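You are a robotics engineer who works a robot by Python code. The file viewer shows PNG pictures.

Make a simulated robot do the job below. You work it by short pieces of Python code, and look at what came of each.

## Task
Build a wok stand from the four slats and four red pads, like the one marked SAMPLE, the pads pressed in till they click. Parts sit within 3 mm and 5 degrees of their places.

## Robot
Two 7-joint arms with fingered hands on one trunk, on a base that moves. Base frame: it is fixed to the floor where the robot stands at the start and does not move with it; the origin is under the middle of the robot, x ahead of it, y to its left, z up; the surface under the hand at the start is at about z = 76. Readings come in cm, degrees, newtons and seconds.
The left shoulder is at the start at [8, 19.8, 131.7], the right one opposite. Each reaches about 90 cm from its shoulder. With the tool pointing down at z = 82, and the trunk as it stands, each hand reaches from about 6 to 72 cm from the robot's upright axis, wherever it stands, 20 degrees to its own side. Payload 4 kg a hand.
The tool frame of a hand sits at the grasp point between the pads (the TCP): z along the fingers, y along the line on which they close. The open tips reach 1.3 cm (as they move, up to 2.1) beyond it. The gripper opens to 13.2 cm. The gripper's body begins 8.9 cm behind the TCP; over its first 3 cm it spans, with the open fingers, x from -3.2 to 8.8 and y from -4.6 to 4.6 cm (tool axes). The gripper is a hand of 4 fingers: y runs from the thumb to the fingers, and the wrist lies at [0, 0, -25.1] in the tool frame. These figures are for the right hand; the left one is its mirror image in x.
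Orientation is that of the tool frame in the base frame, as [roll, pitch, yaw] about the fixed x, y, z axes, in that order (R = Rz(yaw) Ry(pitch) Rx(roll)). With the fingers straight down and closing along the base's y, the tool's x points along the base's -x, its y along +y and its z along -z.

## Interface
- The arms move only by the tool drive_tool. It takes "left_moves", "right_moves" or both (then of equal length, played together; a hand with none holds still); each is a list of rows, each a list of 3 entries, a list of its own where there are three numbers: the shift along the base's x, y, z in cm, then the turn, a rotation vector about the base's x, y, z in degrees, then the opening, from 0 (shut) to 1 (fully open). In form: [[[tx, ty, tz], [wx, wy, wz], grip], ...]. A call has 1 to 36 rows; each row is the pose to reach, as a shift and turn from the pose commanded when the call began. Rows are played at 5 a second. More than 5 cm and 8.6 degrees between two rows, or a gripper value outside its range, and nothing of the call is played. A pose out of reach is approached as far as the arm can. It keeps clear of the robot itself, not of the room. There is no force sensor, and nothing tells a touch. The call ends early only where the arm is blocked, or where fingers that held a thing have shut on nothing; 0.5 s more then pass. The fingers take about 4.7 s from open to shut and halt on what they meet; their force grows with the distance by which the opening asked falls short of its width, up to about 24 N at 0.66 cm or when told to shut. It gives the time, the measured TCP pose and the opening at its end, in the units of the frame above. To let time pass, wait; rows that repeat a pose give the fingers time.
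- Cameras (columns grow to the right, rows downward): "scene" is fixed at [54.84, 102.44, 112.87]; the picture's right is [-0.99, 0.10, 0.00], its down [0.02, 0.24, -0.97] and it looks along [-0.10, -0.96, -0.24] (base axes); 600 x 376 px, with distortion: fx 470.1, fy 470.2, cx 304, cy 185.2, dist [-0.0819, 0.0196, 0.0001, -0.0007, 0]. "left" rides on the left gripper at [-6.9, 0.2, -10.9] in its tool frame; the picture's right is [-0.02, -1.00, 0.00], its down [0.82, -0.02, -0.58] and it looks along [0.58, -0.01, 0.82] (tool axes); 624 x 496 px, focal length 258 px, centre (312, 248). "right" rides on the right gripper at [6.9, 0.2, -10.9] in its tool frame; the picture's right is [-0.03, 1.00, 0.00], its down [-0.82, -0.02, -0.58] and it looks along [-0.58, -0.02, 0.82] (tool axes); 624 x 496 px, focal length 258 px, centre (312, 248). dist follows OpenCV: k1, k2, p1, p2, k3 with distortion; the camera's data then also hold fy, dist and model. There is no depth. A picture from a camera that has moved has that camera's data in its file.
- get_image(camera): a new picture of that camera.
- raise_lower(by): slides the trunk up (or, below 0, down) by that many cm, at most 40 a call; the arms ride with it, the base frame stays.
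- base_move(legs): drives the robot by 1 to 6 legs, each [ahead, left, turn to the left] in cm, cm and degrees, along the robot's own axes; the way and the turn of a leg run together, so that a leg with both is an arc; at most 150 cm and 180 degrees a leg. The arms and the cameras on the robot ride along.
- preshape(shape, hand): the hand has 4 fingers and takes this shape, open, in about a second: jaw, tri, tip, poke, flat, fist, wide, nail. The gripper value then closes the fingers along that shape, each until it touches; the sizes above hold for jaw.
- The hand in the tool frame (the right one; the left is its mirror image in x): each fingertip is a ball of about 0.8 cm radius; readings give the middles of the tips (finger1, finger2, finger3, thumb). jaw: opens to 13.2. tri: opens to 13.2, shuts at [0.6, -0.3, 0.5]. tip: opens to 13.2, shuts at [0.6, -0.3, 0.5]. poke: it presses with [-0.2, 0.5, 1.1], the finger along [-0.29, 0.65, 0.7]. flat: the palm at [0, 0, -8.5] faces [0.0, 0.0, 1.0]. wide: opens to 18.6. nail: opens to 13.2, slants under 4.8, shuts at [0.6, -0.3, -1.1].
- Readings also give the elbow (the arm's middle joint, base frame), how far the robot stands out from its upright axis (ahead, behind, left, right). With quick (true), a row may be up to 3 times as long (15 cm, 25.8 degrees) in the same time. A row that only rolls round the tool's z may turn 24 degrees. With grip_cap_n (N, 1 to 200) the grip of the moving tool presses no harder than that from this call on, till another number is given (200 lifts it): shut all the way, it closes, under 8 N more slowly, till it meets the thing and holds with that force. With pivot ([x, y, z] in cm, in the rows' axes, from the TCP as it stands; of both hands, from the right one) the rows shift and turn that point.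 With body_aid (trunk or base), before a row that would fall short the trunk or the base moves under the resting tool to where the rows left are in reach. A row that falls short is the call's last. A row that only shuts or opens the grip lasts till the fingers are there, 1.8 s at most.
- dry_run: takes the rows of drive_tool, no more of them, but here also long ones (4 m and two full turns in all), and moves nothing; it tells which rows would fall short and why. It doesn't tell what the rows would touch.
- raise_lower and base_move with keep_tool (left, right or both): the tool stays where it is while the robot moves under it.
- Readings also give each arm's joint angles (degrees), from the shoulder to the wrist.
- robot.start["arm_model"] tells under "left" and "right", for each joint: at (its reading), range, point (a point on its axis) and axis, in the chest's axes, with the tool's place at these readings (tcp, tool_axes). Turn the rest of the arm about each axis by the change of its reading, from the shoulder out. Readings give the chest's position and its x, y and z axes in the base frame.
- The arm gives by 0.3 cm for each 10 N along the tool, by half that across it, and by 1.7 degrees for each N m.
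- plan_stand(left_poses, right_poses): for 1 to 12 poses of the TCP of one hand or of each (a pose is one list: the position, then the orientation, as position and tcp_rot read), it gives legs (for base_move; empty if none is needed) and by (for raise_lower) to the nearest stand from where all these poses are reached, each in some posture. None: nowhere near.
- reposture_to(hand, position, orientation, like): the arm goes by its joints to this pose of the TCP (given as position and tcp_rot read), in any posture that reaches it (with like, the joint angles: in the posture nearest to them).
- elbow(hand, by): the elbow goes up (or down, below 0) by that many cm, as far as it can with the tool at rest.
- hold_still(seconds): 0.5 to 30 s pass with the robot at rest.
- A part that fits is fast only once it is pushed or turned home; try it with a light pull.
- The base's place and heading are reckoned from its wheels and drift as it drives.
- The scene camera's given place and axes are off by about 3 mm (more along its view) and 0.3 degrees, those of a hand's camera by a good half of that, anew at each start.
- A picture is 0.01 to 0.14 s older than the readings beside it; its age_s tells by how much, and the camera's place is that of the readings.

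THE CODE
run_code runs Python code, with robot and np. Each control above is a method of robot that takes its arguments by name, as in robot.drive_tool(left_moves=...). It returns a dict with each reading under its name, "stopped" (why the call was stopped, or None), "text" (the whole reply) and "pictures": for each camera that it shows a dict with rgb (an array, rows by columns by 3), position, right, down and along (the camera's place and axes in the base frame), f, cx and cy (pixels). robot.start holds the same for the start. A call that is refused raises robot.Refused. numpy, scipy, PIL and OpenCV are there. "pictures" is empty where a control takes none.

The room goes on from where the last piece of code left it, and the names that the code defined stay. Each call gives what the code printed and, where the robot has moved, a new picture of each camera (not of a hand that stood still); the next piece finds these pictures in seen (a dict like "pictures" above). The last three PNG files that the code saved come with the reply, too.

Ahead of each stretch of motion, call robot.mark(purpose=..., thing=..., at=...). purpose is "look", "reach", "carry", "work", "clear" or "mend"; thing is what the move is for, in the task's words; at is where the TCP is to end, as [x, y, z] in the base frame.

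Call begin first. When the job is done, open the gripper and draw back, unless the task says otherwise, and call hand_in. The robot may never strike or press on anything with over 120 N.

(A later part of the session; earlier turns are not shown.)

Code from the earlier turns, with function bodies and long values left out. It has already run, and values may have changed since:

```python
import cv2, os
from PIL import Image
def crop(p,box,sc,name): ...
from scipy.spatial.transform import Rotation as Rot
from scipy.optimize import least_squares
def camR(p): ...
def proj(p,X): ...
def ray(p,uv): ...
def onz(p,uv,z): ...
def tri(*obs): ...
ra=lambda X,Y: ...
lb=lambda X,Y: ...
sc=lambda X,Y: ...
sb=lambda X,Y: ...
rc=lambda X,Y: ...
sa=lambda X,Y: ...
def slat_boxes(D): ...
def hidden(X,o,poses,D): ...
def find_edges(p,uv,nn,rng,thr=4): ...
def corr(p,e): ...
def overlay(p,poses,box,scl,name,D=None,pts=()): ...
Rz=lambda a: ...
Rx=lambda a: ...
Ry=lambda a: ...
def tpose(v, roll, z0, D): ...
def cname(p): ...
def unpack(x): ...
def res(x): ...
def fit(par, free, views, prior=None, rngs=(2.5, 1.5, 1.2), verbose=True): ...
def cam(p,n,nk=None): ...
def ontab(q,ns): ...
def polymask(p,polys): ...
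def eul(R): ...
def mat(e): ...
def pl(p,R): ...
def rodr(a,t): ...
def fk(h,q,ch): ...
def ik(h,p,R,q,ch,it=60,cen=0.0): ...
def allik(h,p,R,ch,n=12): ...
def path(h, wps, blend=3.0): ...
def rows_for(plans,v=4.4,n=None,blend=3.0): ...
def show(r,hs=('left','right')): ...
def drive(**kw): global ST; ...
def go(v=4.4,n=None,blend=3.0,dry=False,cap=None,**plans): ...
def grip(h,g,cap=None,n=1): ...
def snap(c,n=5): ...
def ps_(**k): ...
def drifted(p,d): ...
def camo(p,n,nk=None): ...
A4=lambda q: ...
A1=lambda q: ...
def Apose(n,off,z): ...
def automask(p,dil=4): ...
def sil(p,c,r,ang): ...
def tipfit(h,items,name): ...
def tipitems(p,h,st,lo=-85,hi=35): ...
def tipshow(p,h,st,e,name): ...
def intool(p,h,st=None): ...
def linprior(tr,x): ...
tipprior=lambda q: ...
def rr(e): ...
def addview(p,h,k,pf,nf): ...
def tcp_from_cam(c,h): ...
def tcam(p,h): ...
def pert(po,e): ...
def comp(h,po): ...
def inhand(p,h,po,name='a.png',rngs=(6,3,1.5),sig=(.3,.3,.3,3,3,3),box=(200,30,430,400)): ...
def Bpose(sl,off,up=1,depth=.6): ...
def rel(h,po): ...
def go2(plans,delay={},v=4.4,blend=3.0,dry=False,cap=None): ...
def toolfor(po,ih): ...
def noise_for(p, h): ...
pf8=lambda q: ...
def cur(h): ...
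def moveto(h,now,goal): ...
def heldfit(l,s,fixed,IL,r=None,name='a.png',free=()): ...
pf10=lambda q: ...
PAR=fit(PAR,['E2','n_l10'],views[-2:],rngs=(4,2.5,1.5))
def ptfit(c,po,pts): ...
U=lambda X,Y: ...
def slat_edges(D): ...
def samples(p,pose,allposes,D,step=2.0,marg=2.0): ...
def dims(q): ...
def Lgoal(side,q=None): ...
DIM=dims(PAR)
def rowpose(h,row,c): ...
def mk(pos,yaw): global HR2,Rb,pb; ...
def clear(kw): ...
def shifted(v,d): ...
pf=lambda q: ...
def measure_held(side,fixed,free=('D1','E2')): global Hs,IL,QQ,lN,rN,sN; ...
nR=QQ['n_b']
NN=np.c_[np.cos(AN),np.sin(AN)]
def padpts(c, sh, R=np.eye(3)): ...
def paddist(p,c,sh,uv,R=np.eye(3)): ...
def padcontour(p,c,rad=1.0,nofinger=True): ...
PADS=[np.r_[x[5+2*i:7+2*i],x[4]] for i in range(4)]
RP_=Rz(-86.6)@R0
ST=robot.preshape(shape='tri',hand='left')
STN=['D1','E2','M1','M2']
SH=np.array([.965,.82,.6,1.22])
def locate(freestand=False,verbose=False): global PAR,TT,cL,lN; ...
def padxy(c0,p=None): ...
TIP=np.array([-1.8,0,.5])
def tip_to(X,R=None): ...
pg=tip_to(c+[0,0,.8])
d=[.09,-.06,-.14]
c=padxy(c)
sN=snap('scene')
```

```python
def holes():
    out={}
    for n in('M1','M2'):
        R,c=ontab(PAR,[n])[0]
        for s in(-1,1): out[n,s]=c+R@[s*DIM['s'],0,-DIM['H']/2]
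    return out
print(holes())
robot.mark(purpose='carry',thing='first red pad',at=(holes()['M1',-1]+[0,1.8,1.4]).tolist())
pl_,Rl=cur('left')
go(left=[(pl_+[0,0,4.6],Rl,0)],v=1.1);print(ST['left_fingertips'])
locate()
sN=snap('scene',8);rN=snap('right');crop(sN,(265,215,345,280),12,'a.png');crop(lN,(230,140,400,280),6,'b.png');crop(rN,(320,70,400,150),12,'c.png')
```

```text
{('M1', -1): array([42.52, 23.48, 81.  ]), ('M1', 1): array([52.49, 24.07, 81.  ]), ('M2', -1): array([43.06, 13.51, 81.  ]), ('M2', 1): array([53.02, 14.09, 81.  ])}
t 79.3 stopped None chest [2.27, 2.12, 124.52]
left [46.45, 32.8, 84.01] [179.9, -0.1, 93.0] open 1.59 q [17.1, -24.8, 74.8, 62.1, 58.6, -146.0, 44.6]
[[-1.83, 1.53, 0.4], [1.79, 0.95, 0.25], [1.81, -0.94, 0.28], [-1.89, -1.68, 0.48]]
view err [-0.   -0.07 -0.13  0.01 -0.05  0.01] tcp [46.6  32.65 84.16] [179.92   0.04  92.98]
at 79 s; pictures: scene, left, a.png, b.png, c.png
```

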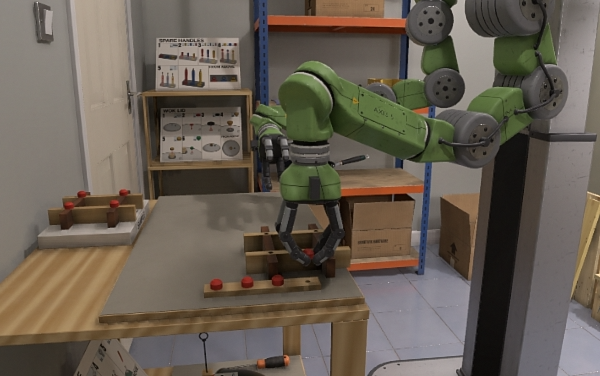

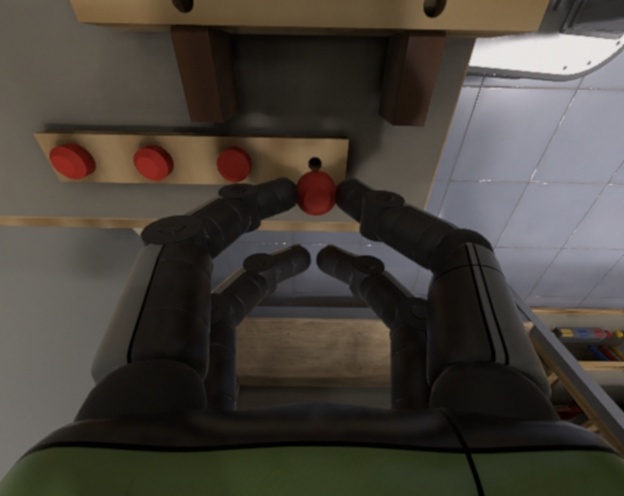

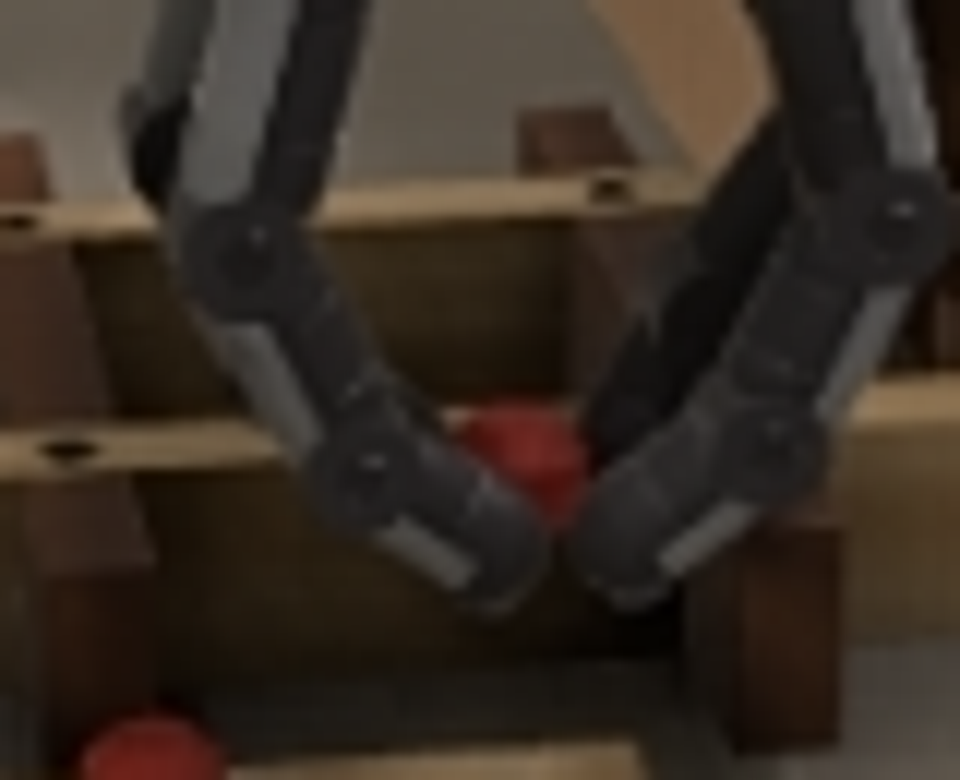

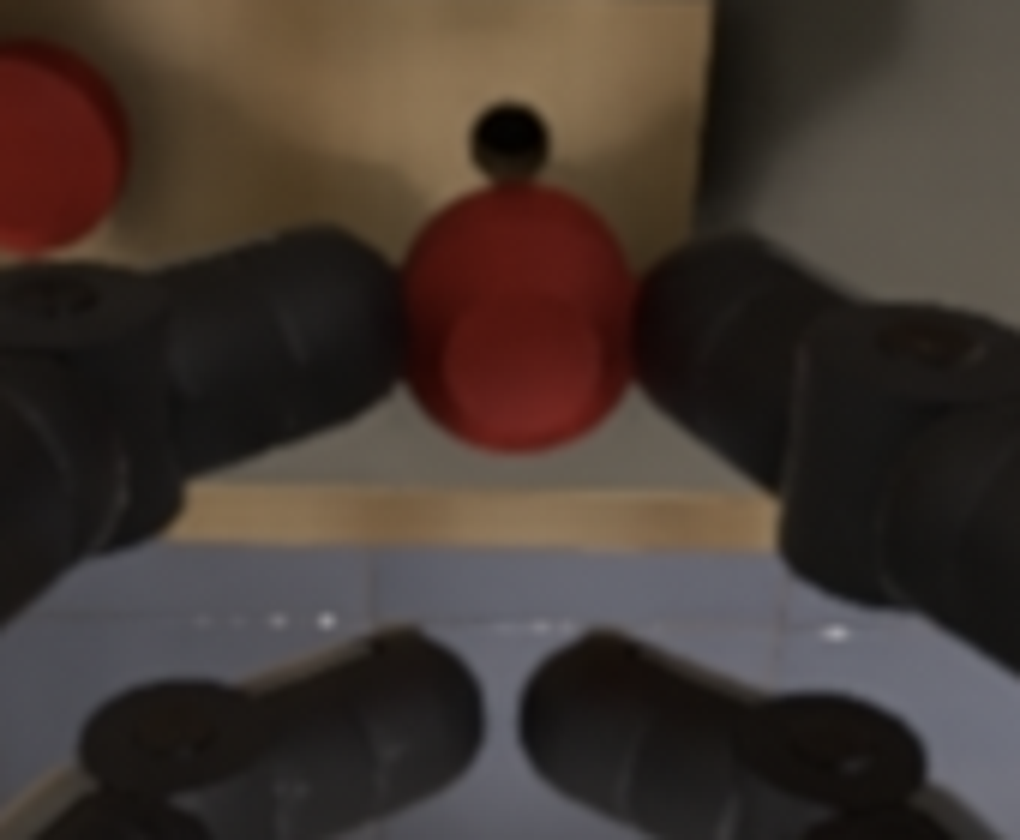

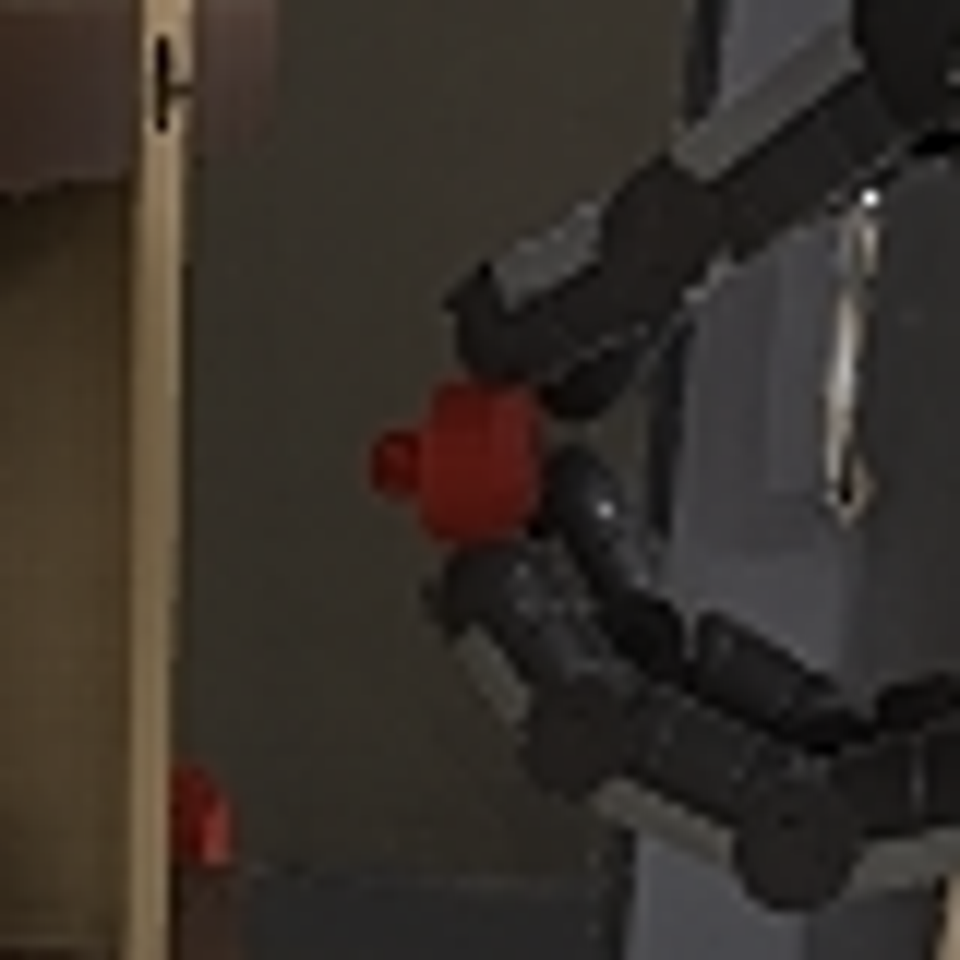

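```python
def redcontour(p,c,rad=2.0,frac=.5):
    im=p['rgb'].astype(np.float32);red=im[...,0]-1.25*im[...,1];u0=proj(p,c+[0,0,.4])[0];rp=int(p['f']*rad/((c-p['position'])@p['along']))+2
    x0,y0=int(u0[0])-rp,int(u0[1])-rp;W=cv2.resize(red[y0:y0+2*rp,x0:x0+2*rp],None,fx=8,fy=8,interpolation=cv2.INTER_CUBIC)
    lv=np.percentile(W[W>.45*W.max()],45)*frac
    cs=max(cv2.findContours((W>lv).astype(np.uint8),cv2.RETR_EXTERNAL,cv2.CHAIN_APPROX_NONE)[0],key=len)[:,0]
    return (cs[::max(1,len(cs)//48)]+.5)/8+[x0,y0]
def stempts(c,R,ln,r=.39): return np.concatenate([np.c_[NN*a,np.full(64,b)] for a,b in((r,0),(r,-ln+.15),(r-.12,-ln))])@R.T+c
def hulld(p,X,uv): return (uv@NN.T-(proj(p,X)@NN.T).max(0)).max(1)
LN=.85
def padfit(c0,freeln=False,use_stem=True,use_right=True):
    global rN,cR
    rN=snap('right');cR=corr(rN,PAR['right']+nR)
    q=fit(dict(PAR,n_b=nR),['n_b'],[(cam(automask(rN,2),'right','n_b'),lambda q:ontab(q,STN),.4,4)],rngs=(3,1.5),verbose=False);cR=corr(rN,PAR['right']+q['n_b'])
    x=np.r_[c0,0,0,LN,0,0];Rm=lambda x:Rot.from_rotvec(np.radians([x[3],x[4],0])).as_matrix()
    pp=dict(cL);pp['mask']=None
    for it,rg in enumerate((0,3,2,1.5)):
        ul=padcontour(cL,x[:3],nofinger=False);u0=proj(cL,x[:3]+[0,0,.7])[0];ul=ul[np.abs(ul[:,1]-u0[1])>7]
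        ur=redcontour(cR,x[:3]) if use_right else np.zeros((0,2))
        top=lambda x:padpts(x[:3],SH,Rm(x))[128::3]
        ut=proj(cL,top(x));nt=ut-ut.mean(0);nt/=np.linalg.norm(nt,axis=1)[:,None]
        s=find_edges(pp,ut,nt,rg,1.5) if rg else np.full(len(ut),np.nan);ok=~np.isnan(s);ut=ut+s[:,None]*nt
        def f(x):
            R=Rm(x);dr=hulld(cR,padpts(x[:3],SH,R),ur)
            if use_stem: dr=np.minimum(dr,hulld(cR,stempts(x[:3],R,x[5]),ur))
            return np.r_[(hulld(cL,padpts(x[:3],SH,R),ul)-x[6])/.4,(dr-x[7])/.4,((proj(cL,top(x))-ut)*nt).sum(1)[ok]/.5,(x[5]-LN)/(.3 if freeln else .01),x[6]/.3,x[7]/.3,x[3:5]/8,(x[2]-c0[2])/.2]
        o=least_squares(f,x,loss='soft_l1');x=o.x
    R=Rm(x);print('pad',x[:3],'tilt',x[3:5],'stem',round(x[5],2),'bias',x[6:],'n top',ok.sum(),'res',round(np.median(np.abs(o.fun)),2),'sd',np.sqrt(np.diag(np.linalg.inv(o.jac.T@o.jac)))[:5])
    print('in tool',TT[1].T@(x[:3]-TT[0]))
    ims=[]
    for p_,w,sc_ in((cL,45,8),(cR,24,15)):
        u=proj(p_,x[:3]+[0,0,.2])[0].astype(int)
        overlay(p_,ontab(PAR,STN),(u[0]-w,u[1]-w,u[0]+w,u[1]+w),sc_,'a.png',pts=np.r_[padpts(x[:3],SH,R),stempts(x[:3],R,x[5])][::2]);ims.append(np.array(Image.open('a.png')))
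    Image.fromarray(np.hstack(ims)).save('a.png');return x[:3],R,x[5]
pc,pR,ln=padfit(TT[0]+TT[1]@TIP-[0,0,.8],True)
```

```text
pad [46.63 30.94 82.71] tilt [-0.4  -1.81] stem 0.87 bias [ 0.39 -0.18] n top 21 res 0.37 sd [0.01 0.01 0.02 0.65 0.53]
in tool [-1.71 -0.06  1.45]
at 79 s; pictures: a.png
```

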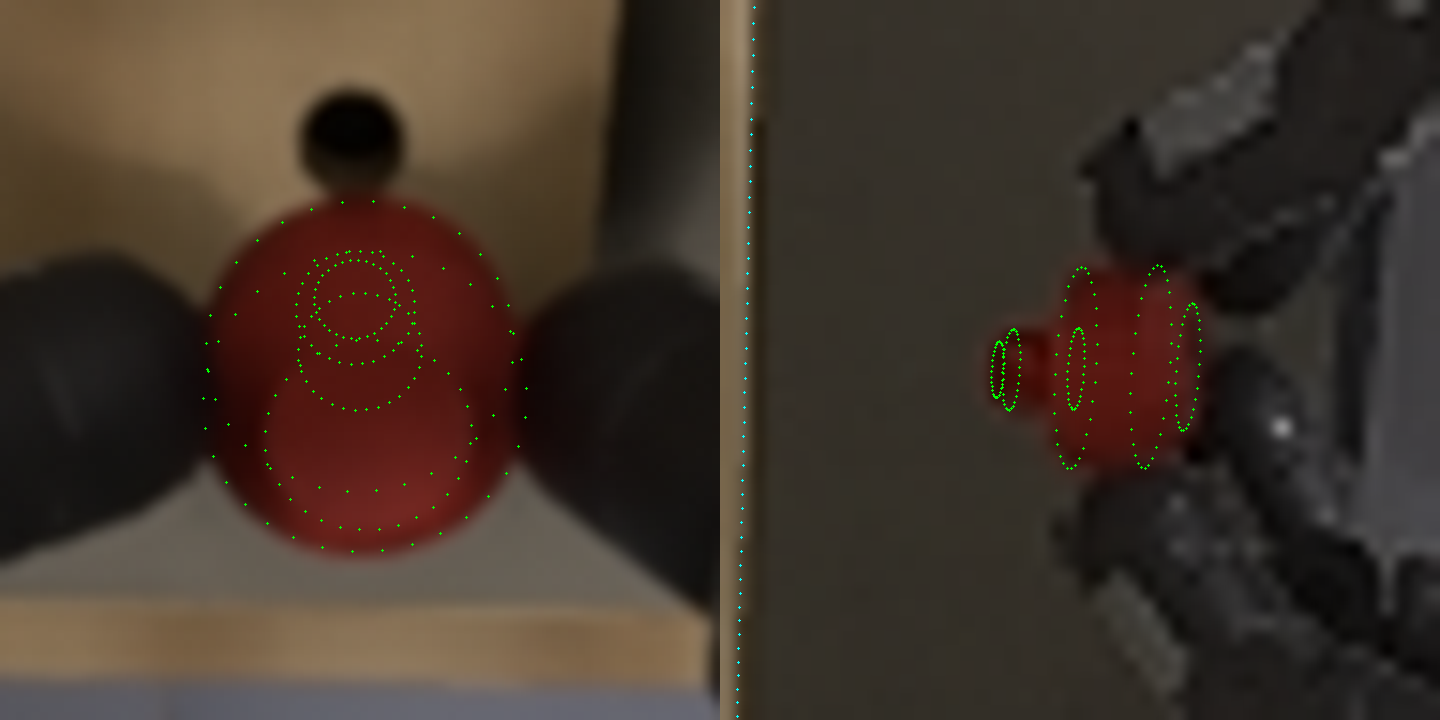

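```python
LN=.87
def pad_to(hole,dz): # TCP goal that brings the stem tip over the hole, head underside dz above the slat
    tip=pc-pR[:,2]*LN*.8;d=np.r_[hole[:2]-tip[:2],hole[2]+dz-pc[2]];return d
hole=holes()['M1',-1];pl_,Rl=cur('left')
go(left=[(pl_+pad_to(hole,LN+.4),Rl,0)],v=2.5)
ip=TT[1].T@(pc-TT[0]);locate();pc,pR,ln=padfit(TT[0]+TT[1]@ip);print('to go',pad_to(hole,0))
```

```text
t 80.9 stopped None chest [2.3, 2.04, 124.45]
left [42.42, 25.41, 83.73] [179.9, -0.2, 93.0] open 1.59 q [6.4, -40.4, 79.4, 73.0, 58.1, -145.7, 55.0]
view err [-0.05 -0.05 -0.2   0.06 -0.09  0.11] tcp [42.45 25.16 83.77] [179.92  -0.12  93.01]
pad [42.49 23.46 82.37] tilt [ 1.55 -2.26] stem 0.87 bias [ 0.81 -0.01] n top 22 res 0.64 sd [0.01 0.02 0.02 0.72 0.58]
in tool [-1.71 -0.05  1.4 ]
to go [ 0.    0.01 -1.37]
at 81 s; pictures: scene, left, a.png
```

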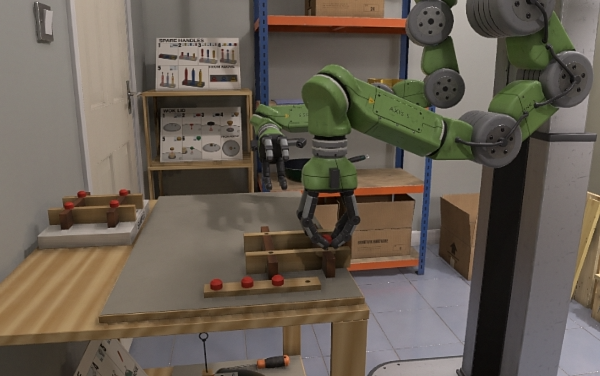

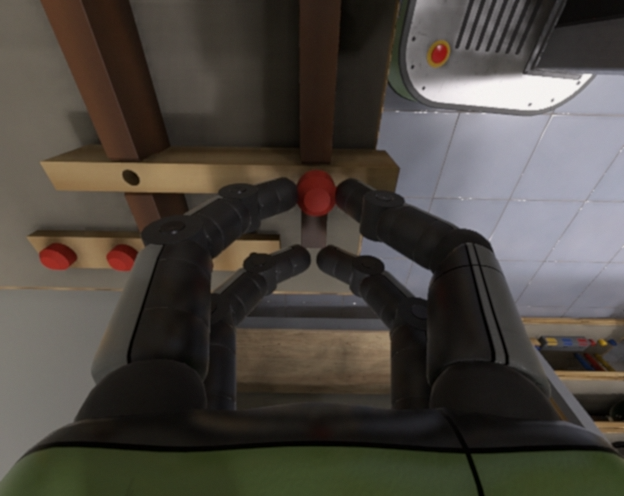

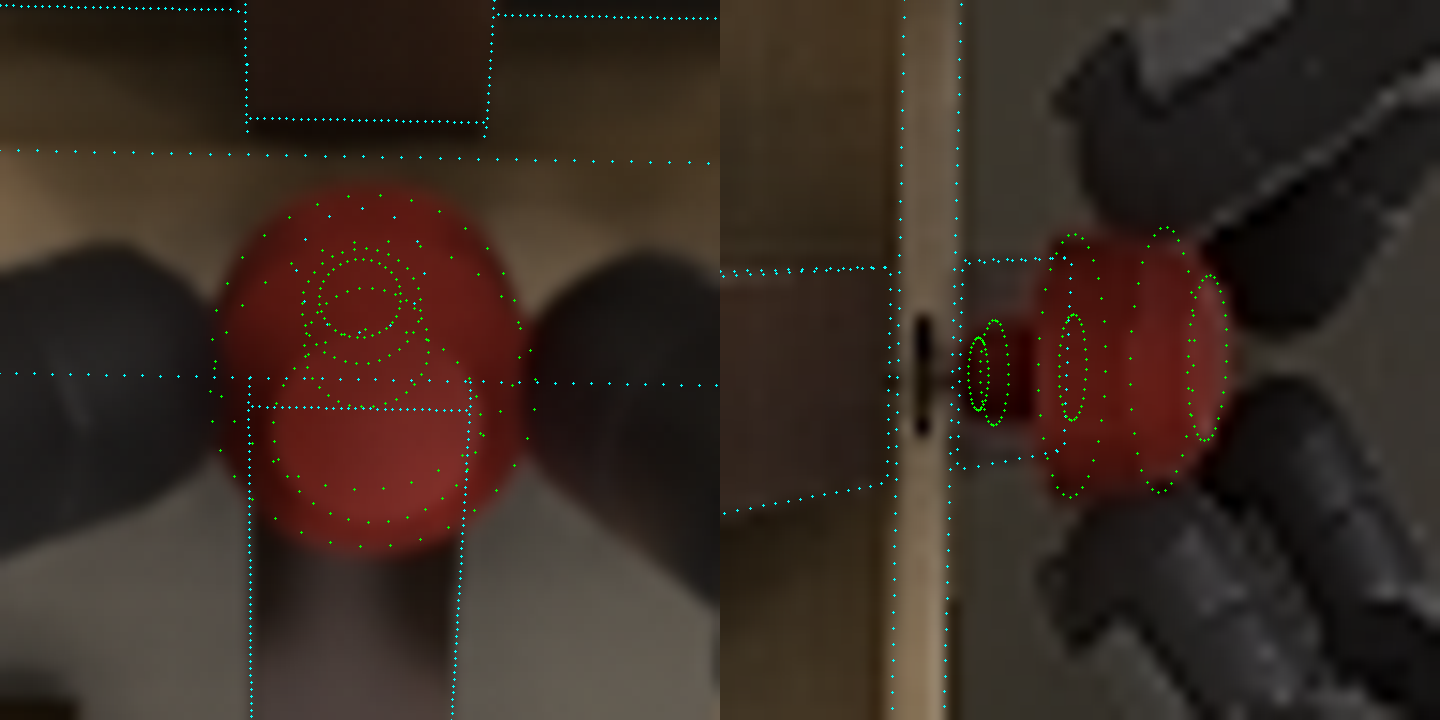

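```python
pl_,Rl=cur('left');d=pad_to(hole,0)
robot.mark(purpose='work',thing='first red pad, into its hole',at=(pl_+d).tolist())
go(left=[(pl_+d,Rl,0)],v=.45);print(ST['left_fingertips'])
ip=TT[1].T@(pc-TT[0]);locate();pc,pR,ln=padfit(TT[0]+TT[1]@ip,use_stem=False);print('to go',pad_to(hole,0))
```

```text
t 82.6 stopped None chest [2.25, 2.02, 124.45]
left [42.45, 25.31, 82.4] [180.0, 0.0, 93.0] open 1.7 q [6.6, -39.1, 76.4, 73.4, 56.4, -143.2, 52.8]
[[-1.81, 1.37, 0.31], [1.82, 0.65, 0.03], [1.79, -0.75, 0.13], [-1.89, -1.68, 0.48]]
view err [-0.   -0.1  -0.12  0.03 -0.13  0.11] tcp [42.5  25.21 82.49] [-180.      0.04   93.05]
pad [42.44 23.47 81.22] tilt [ 0.49 -1.78] stem 0.87 bias [0.51 0.19] n top 19 res 0.64 sd [0.01 0.01 0.02 0.76 0.6 ]
in tool [-1.74 -0.15  1.27]
to go [ 0.07  0.01 -0.22]
at 83 s; pictures: scene, left, a.png
```

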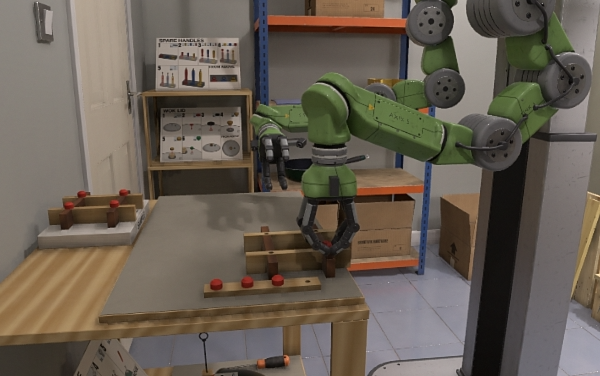

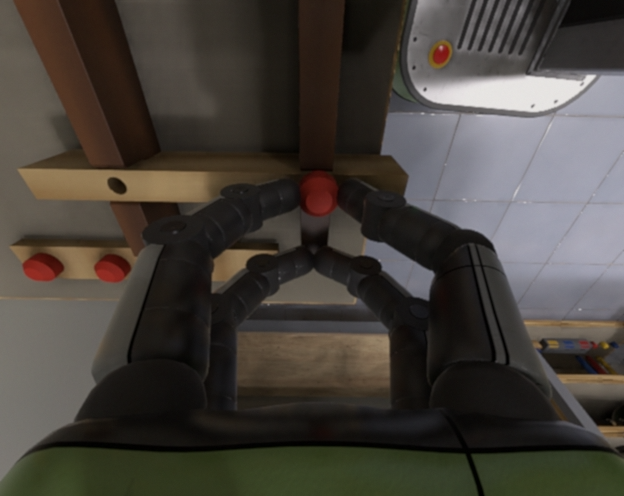

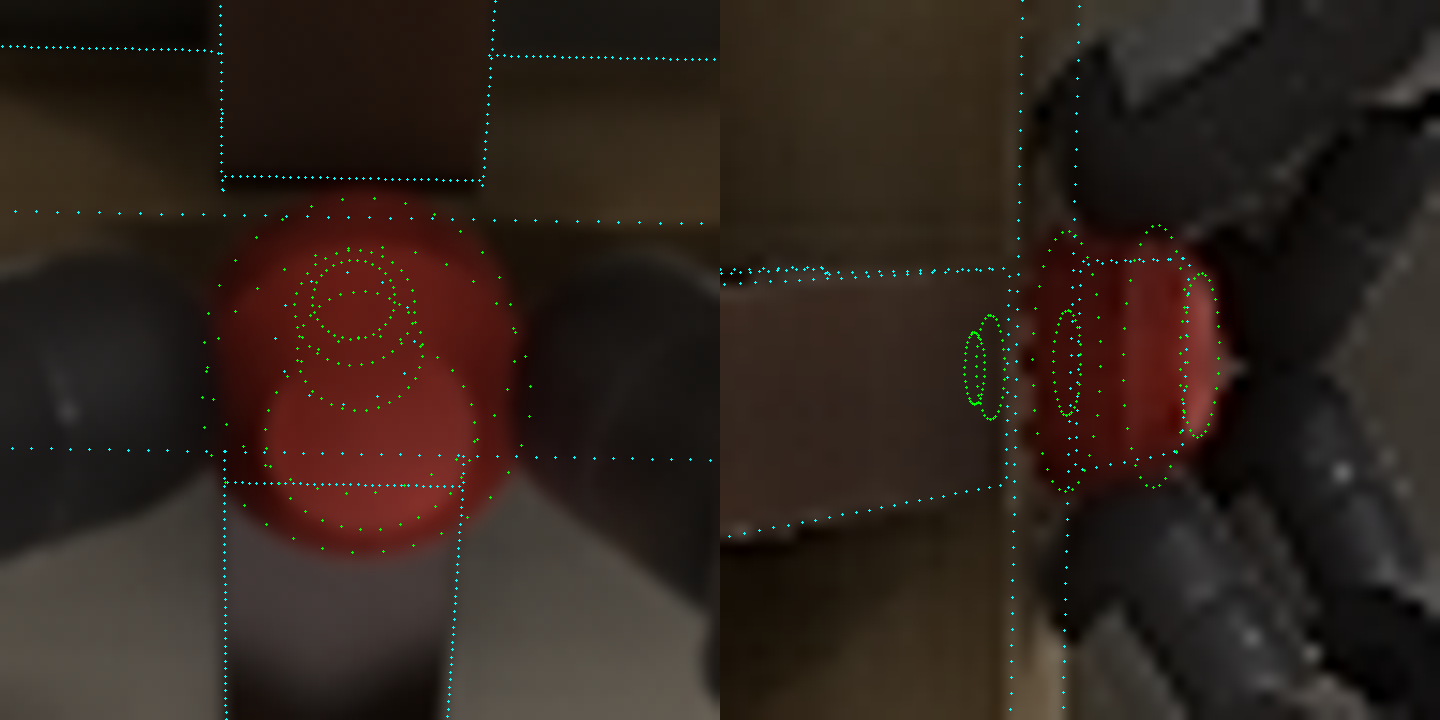

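```python
robot.mark(purpose='work',thing='first red pad, press till it clicks',at=(cur('left')[0]+[0,0,.3]).tolist())
Z=[0,0,0]
grip('left',.21)
drive(left_moves=[[[0,0,.7],Z,.21],[[0,.03,1.4],Z,.18],[[0,.05,1.6],Z,.1],[[0,.05,1.6],Z,0]],grip_cap_n=200);print(ST['left_fingertips'])
locate();print('tip mid',TT[0]+TT[1]@TIP)
def padz(hole,name='a.png'):
    global rN,cR
    rN=automask(snap('right',6),2);sN=snap('scene',6)
    q=fit(dict(PAR,n_b=nR),['n_b'],[(cam(rN,'right','n_b'),lambda q:ontab(q,STN),.4,4)],rngs=(3,1.5),verbose=False);cR=corr(rN,PAR['right']+q['n_b'])
    ur=redcontour(cR,hole+[0,0,.1]);o=least_squares(lambda x:np.r_[(hulld(cR,padpts(hole+[x[0],0,x[1]],SH),ur)-x[2])/.4,x[2]/.3],[0,.1,0],loss='soft_l1')
    print('pad dx, proud, bias',o.x);ims=[]
    for p_,w,sc_ in((cR,30,12),(camo(sN,'scene')(PAR),20,18)):
        u=proj(p_,hole+[0,0,1])[0].astype(int);overlay(p_,[],(u[0]-w,u[1]-w,u[0]+w,u[1]+w),sc_,name,pts=padpts(hole,SH)[::2]);ims.append(np.array(Image.open(name)))
    ims[0]=np.rot90(ims[0]);Image.fromarray(np.hstack(ims)).save(name);return o.x[1]
padz(hole)
```

```text
t 83.9 stopped None chest [2.31, 2.03, 124.45]
left [42.54, 25.36, 82.36] [180.0, 0.0, 93.1] open 2.88 q [6.6, -39.0, 76.4, 73.3, 56.3, -143.1, 52.9]
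t 85.9 stopped None chest [2.32, 2.04, 124.45]
left [42.37, 25.36, 83.76] [179.9, -0.1, 93.0] open 0.02 q [6.6, -40.7, 80.4, 72.3, 58.3, -145.8, 54.9]
[[-1.76, 0.58, 0.52], [1.81, 0.53, 0.5], [1.72, -0.61, 0.52], [-1.88, -0.75, 0.51]]
view err [-0.04 -0.13 -0.15  0.05 -0.14  0.15] tcp [42.48 25.23 83.98] [179.87   0.04  92.99]
tip mid [42.58 23.44 83.48]
pad dx, proud, bias [-0.11  0.16  0.05]
at 86 s; pictures: scene, left, a.png
```

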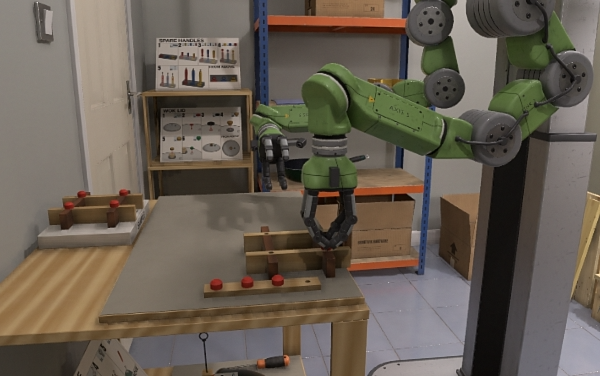

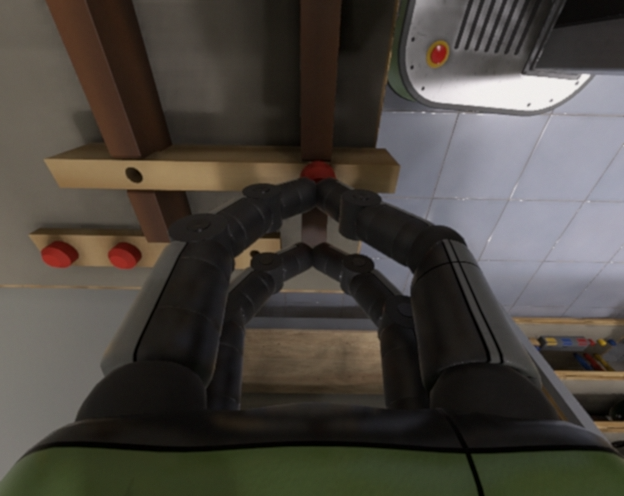

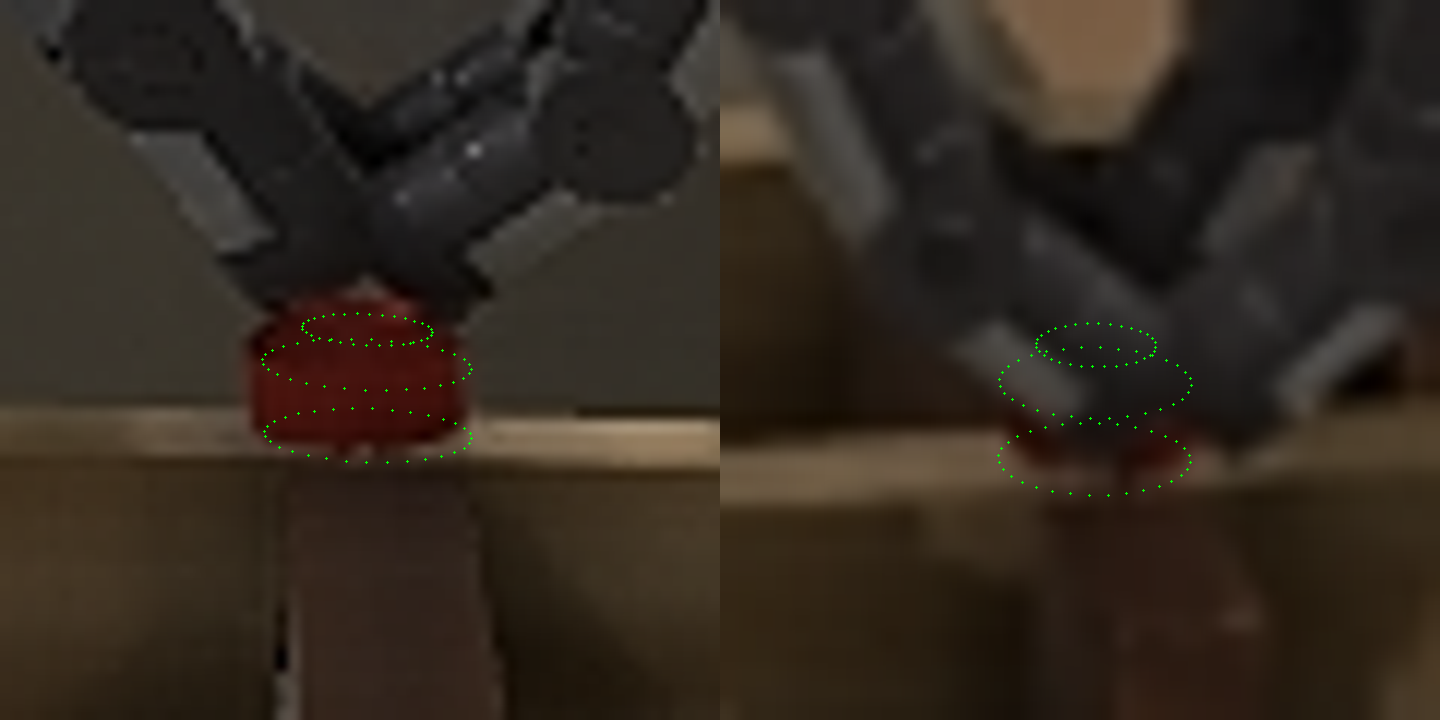

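```python
zc=cur('left')[0][2]
drive(left_moves=[[[-.06,.03,-z],Z,0] for z in(.3,.6,.9,1.2)]);print(ST['left_fingertips'],'moved',cur('left')[0][2]-zc)
locate();print('tip mid',TT[0]+TT[1]@TIP);padz(hole)
```

```text
t 87.0 stopped None chest [2.05, 1.88, 124.44]
left [42.51, 25.31, 83.53] [179.4, 0.1, 93.0] open 0.12 q [6.9, -40.0, 79.0, 72.6, 57.6, -144.4, 53.6]
[[-1.81, 0.63, 0.38], [1.86, 0.67, 0.43], [1.78, -0.62, 0.36], [-1.95, -0.7, 0.42]] moved -0.4148403612357896
view err [ 0.   -0.08 -0.19 -0.   -0.11  0.03] tcp [42.57 25.25 83.63] [179.48   0.28  92.96]
tip mid [42.67 23.45 83.14]
pad dx, proud, bias [-0.06 -0.03 -0.07]
at 87 s; pictures: scene, left, a.png
```

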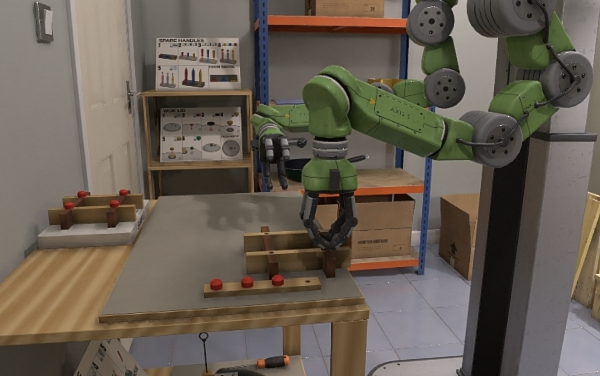

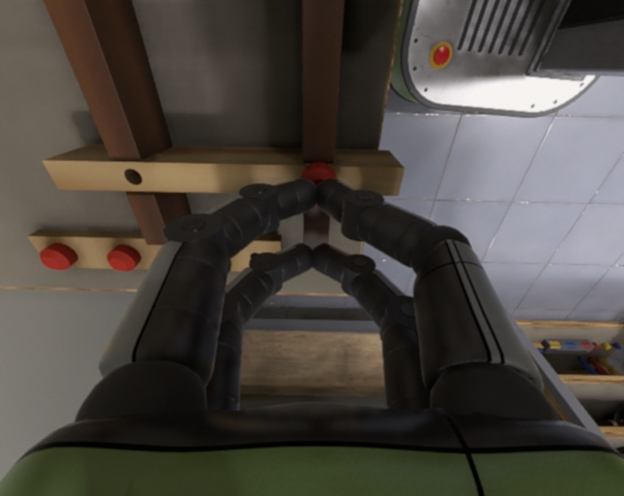

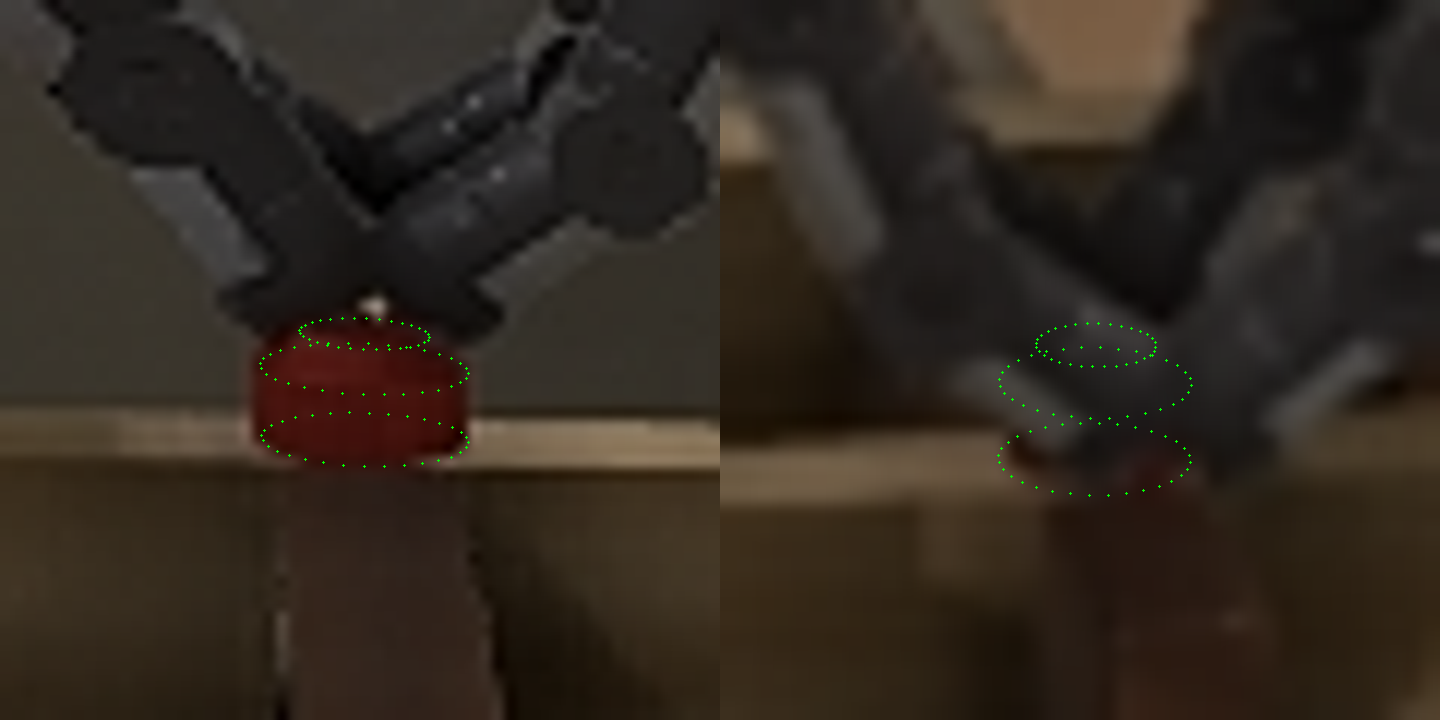

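```python
robot.mark(purpose='work',thing='first red pad, light pull to check it',at=(hole+[0,1.8,1.7]).tolist())
drive(left_moves=[[[0,0,.6],Z,0],[[0,0,1.2],Z,0],[[0,0,1.2],Z,.21]])
locate();print('tip mid',TT[0]+TT[1]@TIP);pr_=padz(hole,'b.png');rUp=rN
assert pr_<.08
pg=tip_to(hole+[-.03,0,.92])
go(left=[(pg,RP_,.21)],v=1)
grip('left',0,cap=8);print(ST['left_fingertips'])
locate();print('tip mid',TT[0]+TT[1]@TIP);rA_=snap('right')
drive(left_moves=[[[0,0,.2],Z,0],[[0,0,.4],Z,0]]);print(ST['left_fingertips'])
rB_=snap('right')
def side(ps,name,box=(235,10,375,225),sc_=5):
    ims=[]
    for p_ in ps:
        c=dict(cR);c['rgb']=p_['rgb'];overlay(c,ontab(PAR,STN),box,sc_,name);ims.append(np.rot90(np.array(Image.open(name))))
    Image.fromarray(np.vstack(ims)).save(name)
side([rA_,rB_],'a.png',(300,20,365,200),8)
```

```text
t 88.2 stopped None chest [2.39, 1.92, 124.39]
left [42.47, 25.46, 83.89] [179.9, 0.0, 93.0] open 2.68 q [6.7, -40.9, 80.8, 72.0, 58.2, -145.7, 54.7]
view err [ 0.04 -0.06 -0.13  0.01 -0.03 -0.06] tcp [42.51 25.31 84.  ] [179.92  -0.08  93.  ]
tip mid [42.6  23.51 83.49]
pad dx, proud, bias [-0.07  0.09  0.17]
Traceback (most recent call last):
  File "code56", line 5, in <module>
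    assert pr_<.08
           ^^^^^^^
AssertionError
at 88 s; pictures: scene, left, b.png
```

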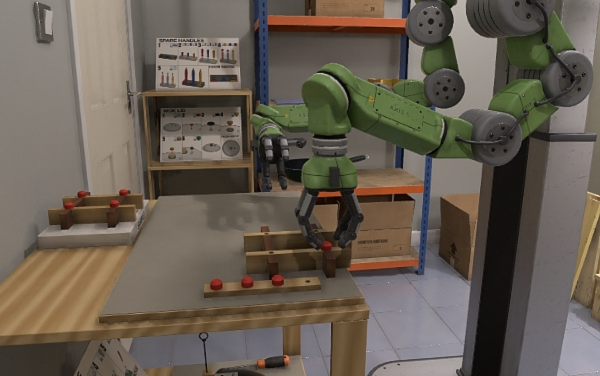

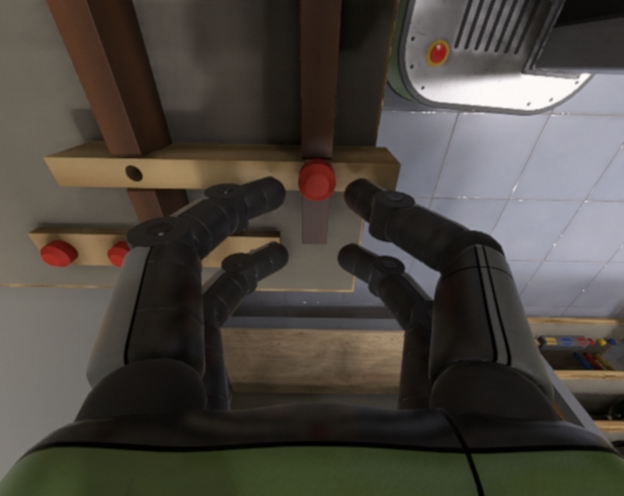

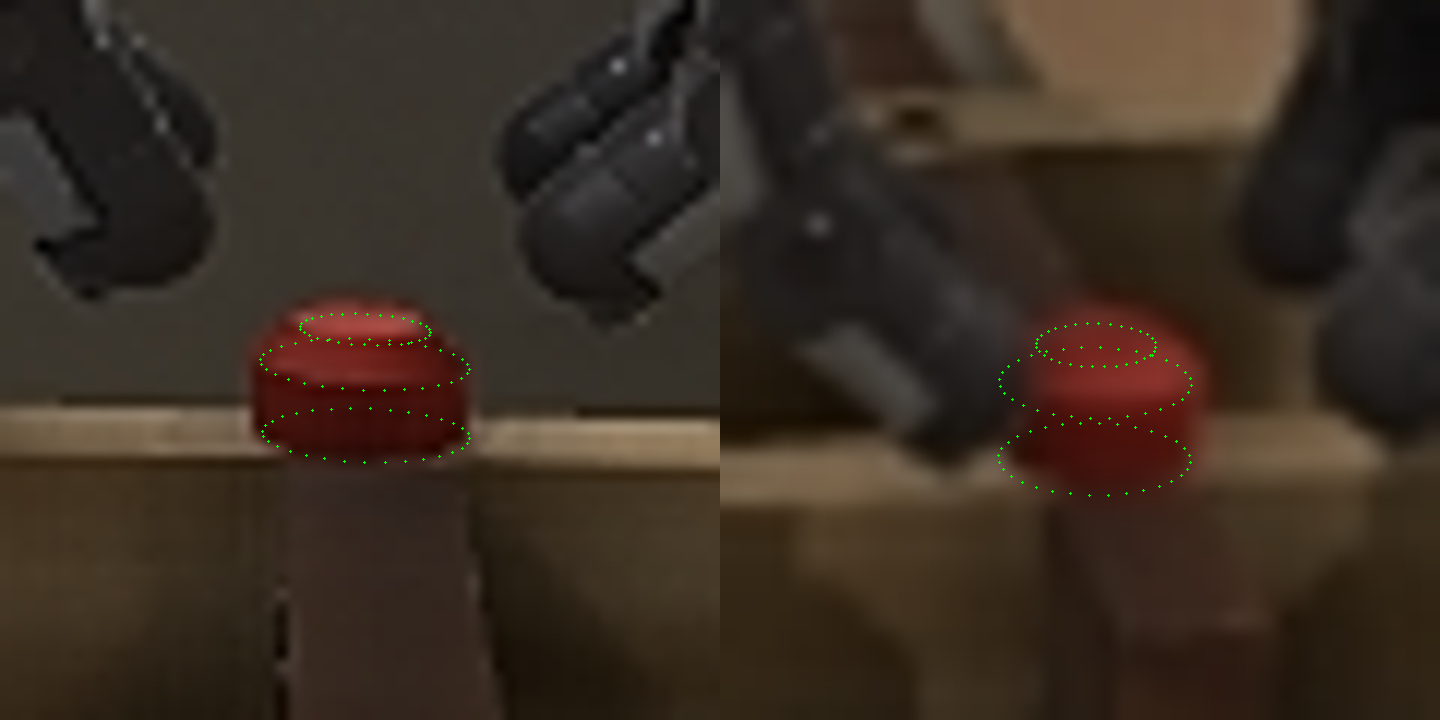

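```python
pg=tip_to(hole+[-.05,0,.92])
go(left=[(pg,RP_,.21)],v=1)
grip('left',0,cap=8);print(ST['left_fingertips'])
locate();print('tip mid',TT[0]+TT[1]@TIP);rA_=snap('right');lA_=lN
drive(left_moves=[[[0,0,.2],Z,0],[[0,0,.45],Z,0]]);print(ST['left_fingertips'])
rB_=snap('right');lB_=snap('left')
def side(ps,name,box=(235,10,375,225),sc_=5):
    ims=[]
    for p_ in ps:
        c=dict(cR);c['rgb']=p_['rgb'];overlay(c,ontab(PAR,STN),box,sc_,name);ims.append(np.rot90(np.array(Image.open(name))))
    Image.fromarray(np.vstack(ims)).save(name)
side([rA_,rB_],'a.png',(300,20,365,200),8)
```

```text
t 89.3 stopped None chest [2.35, 1.91, 124.39]
left [42.32, 25.44, 82.51] [179.8, -0.2, 93.5] open 2.7 q [6.8, -40.2, 77.5, 73.1, 55.9, -142.6, 52.8]
t 90.8 stopped None chest [2.34, 1.91, 124.38]
left [42.31, 25.43, 82.47] [179.9, -0.1, 93.5] open 1.09 q [6.8, -40.1, 77.5, 73.0, 55.9, -142.7, 52.8]
[[-1.76, 1.69, 0.52], [1.79, 0.94, 0.69], [1.8, -0.87, 0.58], [-1.93, -1.52, 0.45]]
view err [-0.05 -0.08 -0.03 -0.    0.05 -0.04] tcp [42.33 25.31 82.48] [-179.95   -0.05   93.54]
tip mid [42.44 23.52 81.98]
t 91.7 stopped None chest [2.41, 2.06, 124.14]
left [42.33, 25.42, 82.85] [179.8, -0.2, 93.6] open 1.08 q [6.7, -39.9, 77.4, 74.0, 57.7, -145.1, 54.7]
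[[-1.76, 1.61, 0.51], [1.79, 0.94, 0.69], [1.8, -0.87, 0.58], [-1.93, -1.52, 0.45]]
at 92 s; pictures: scene, left, a.png
```

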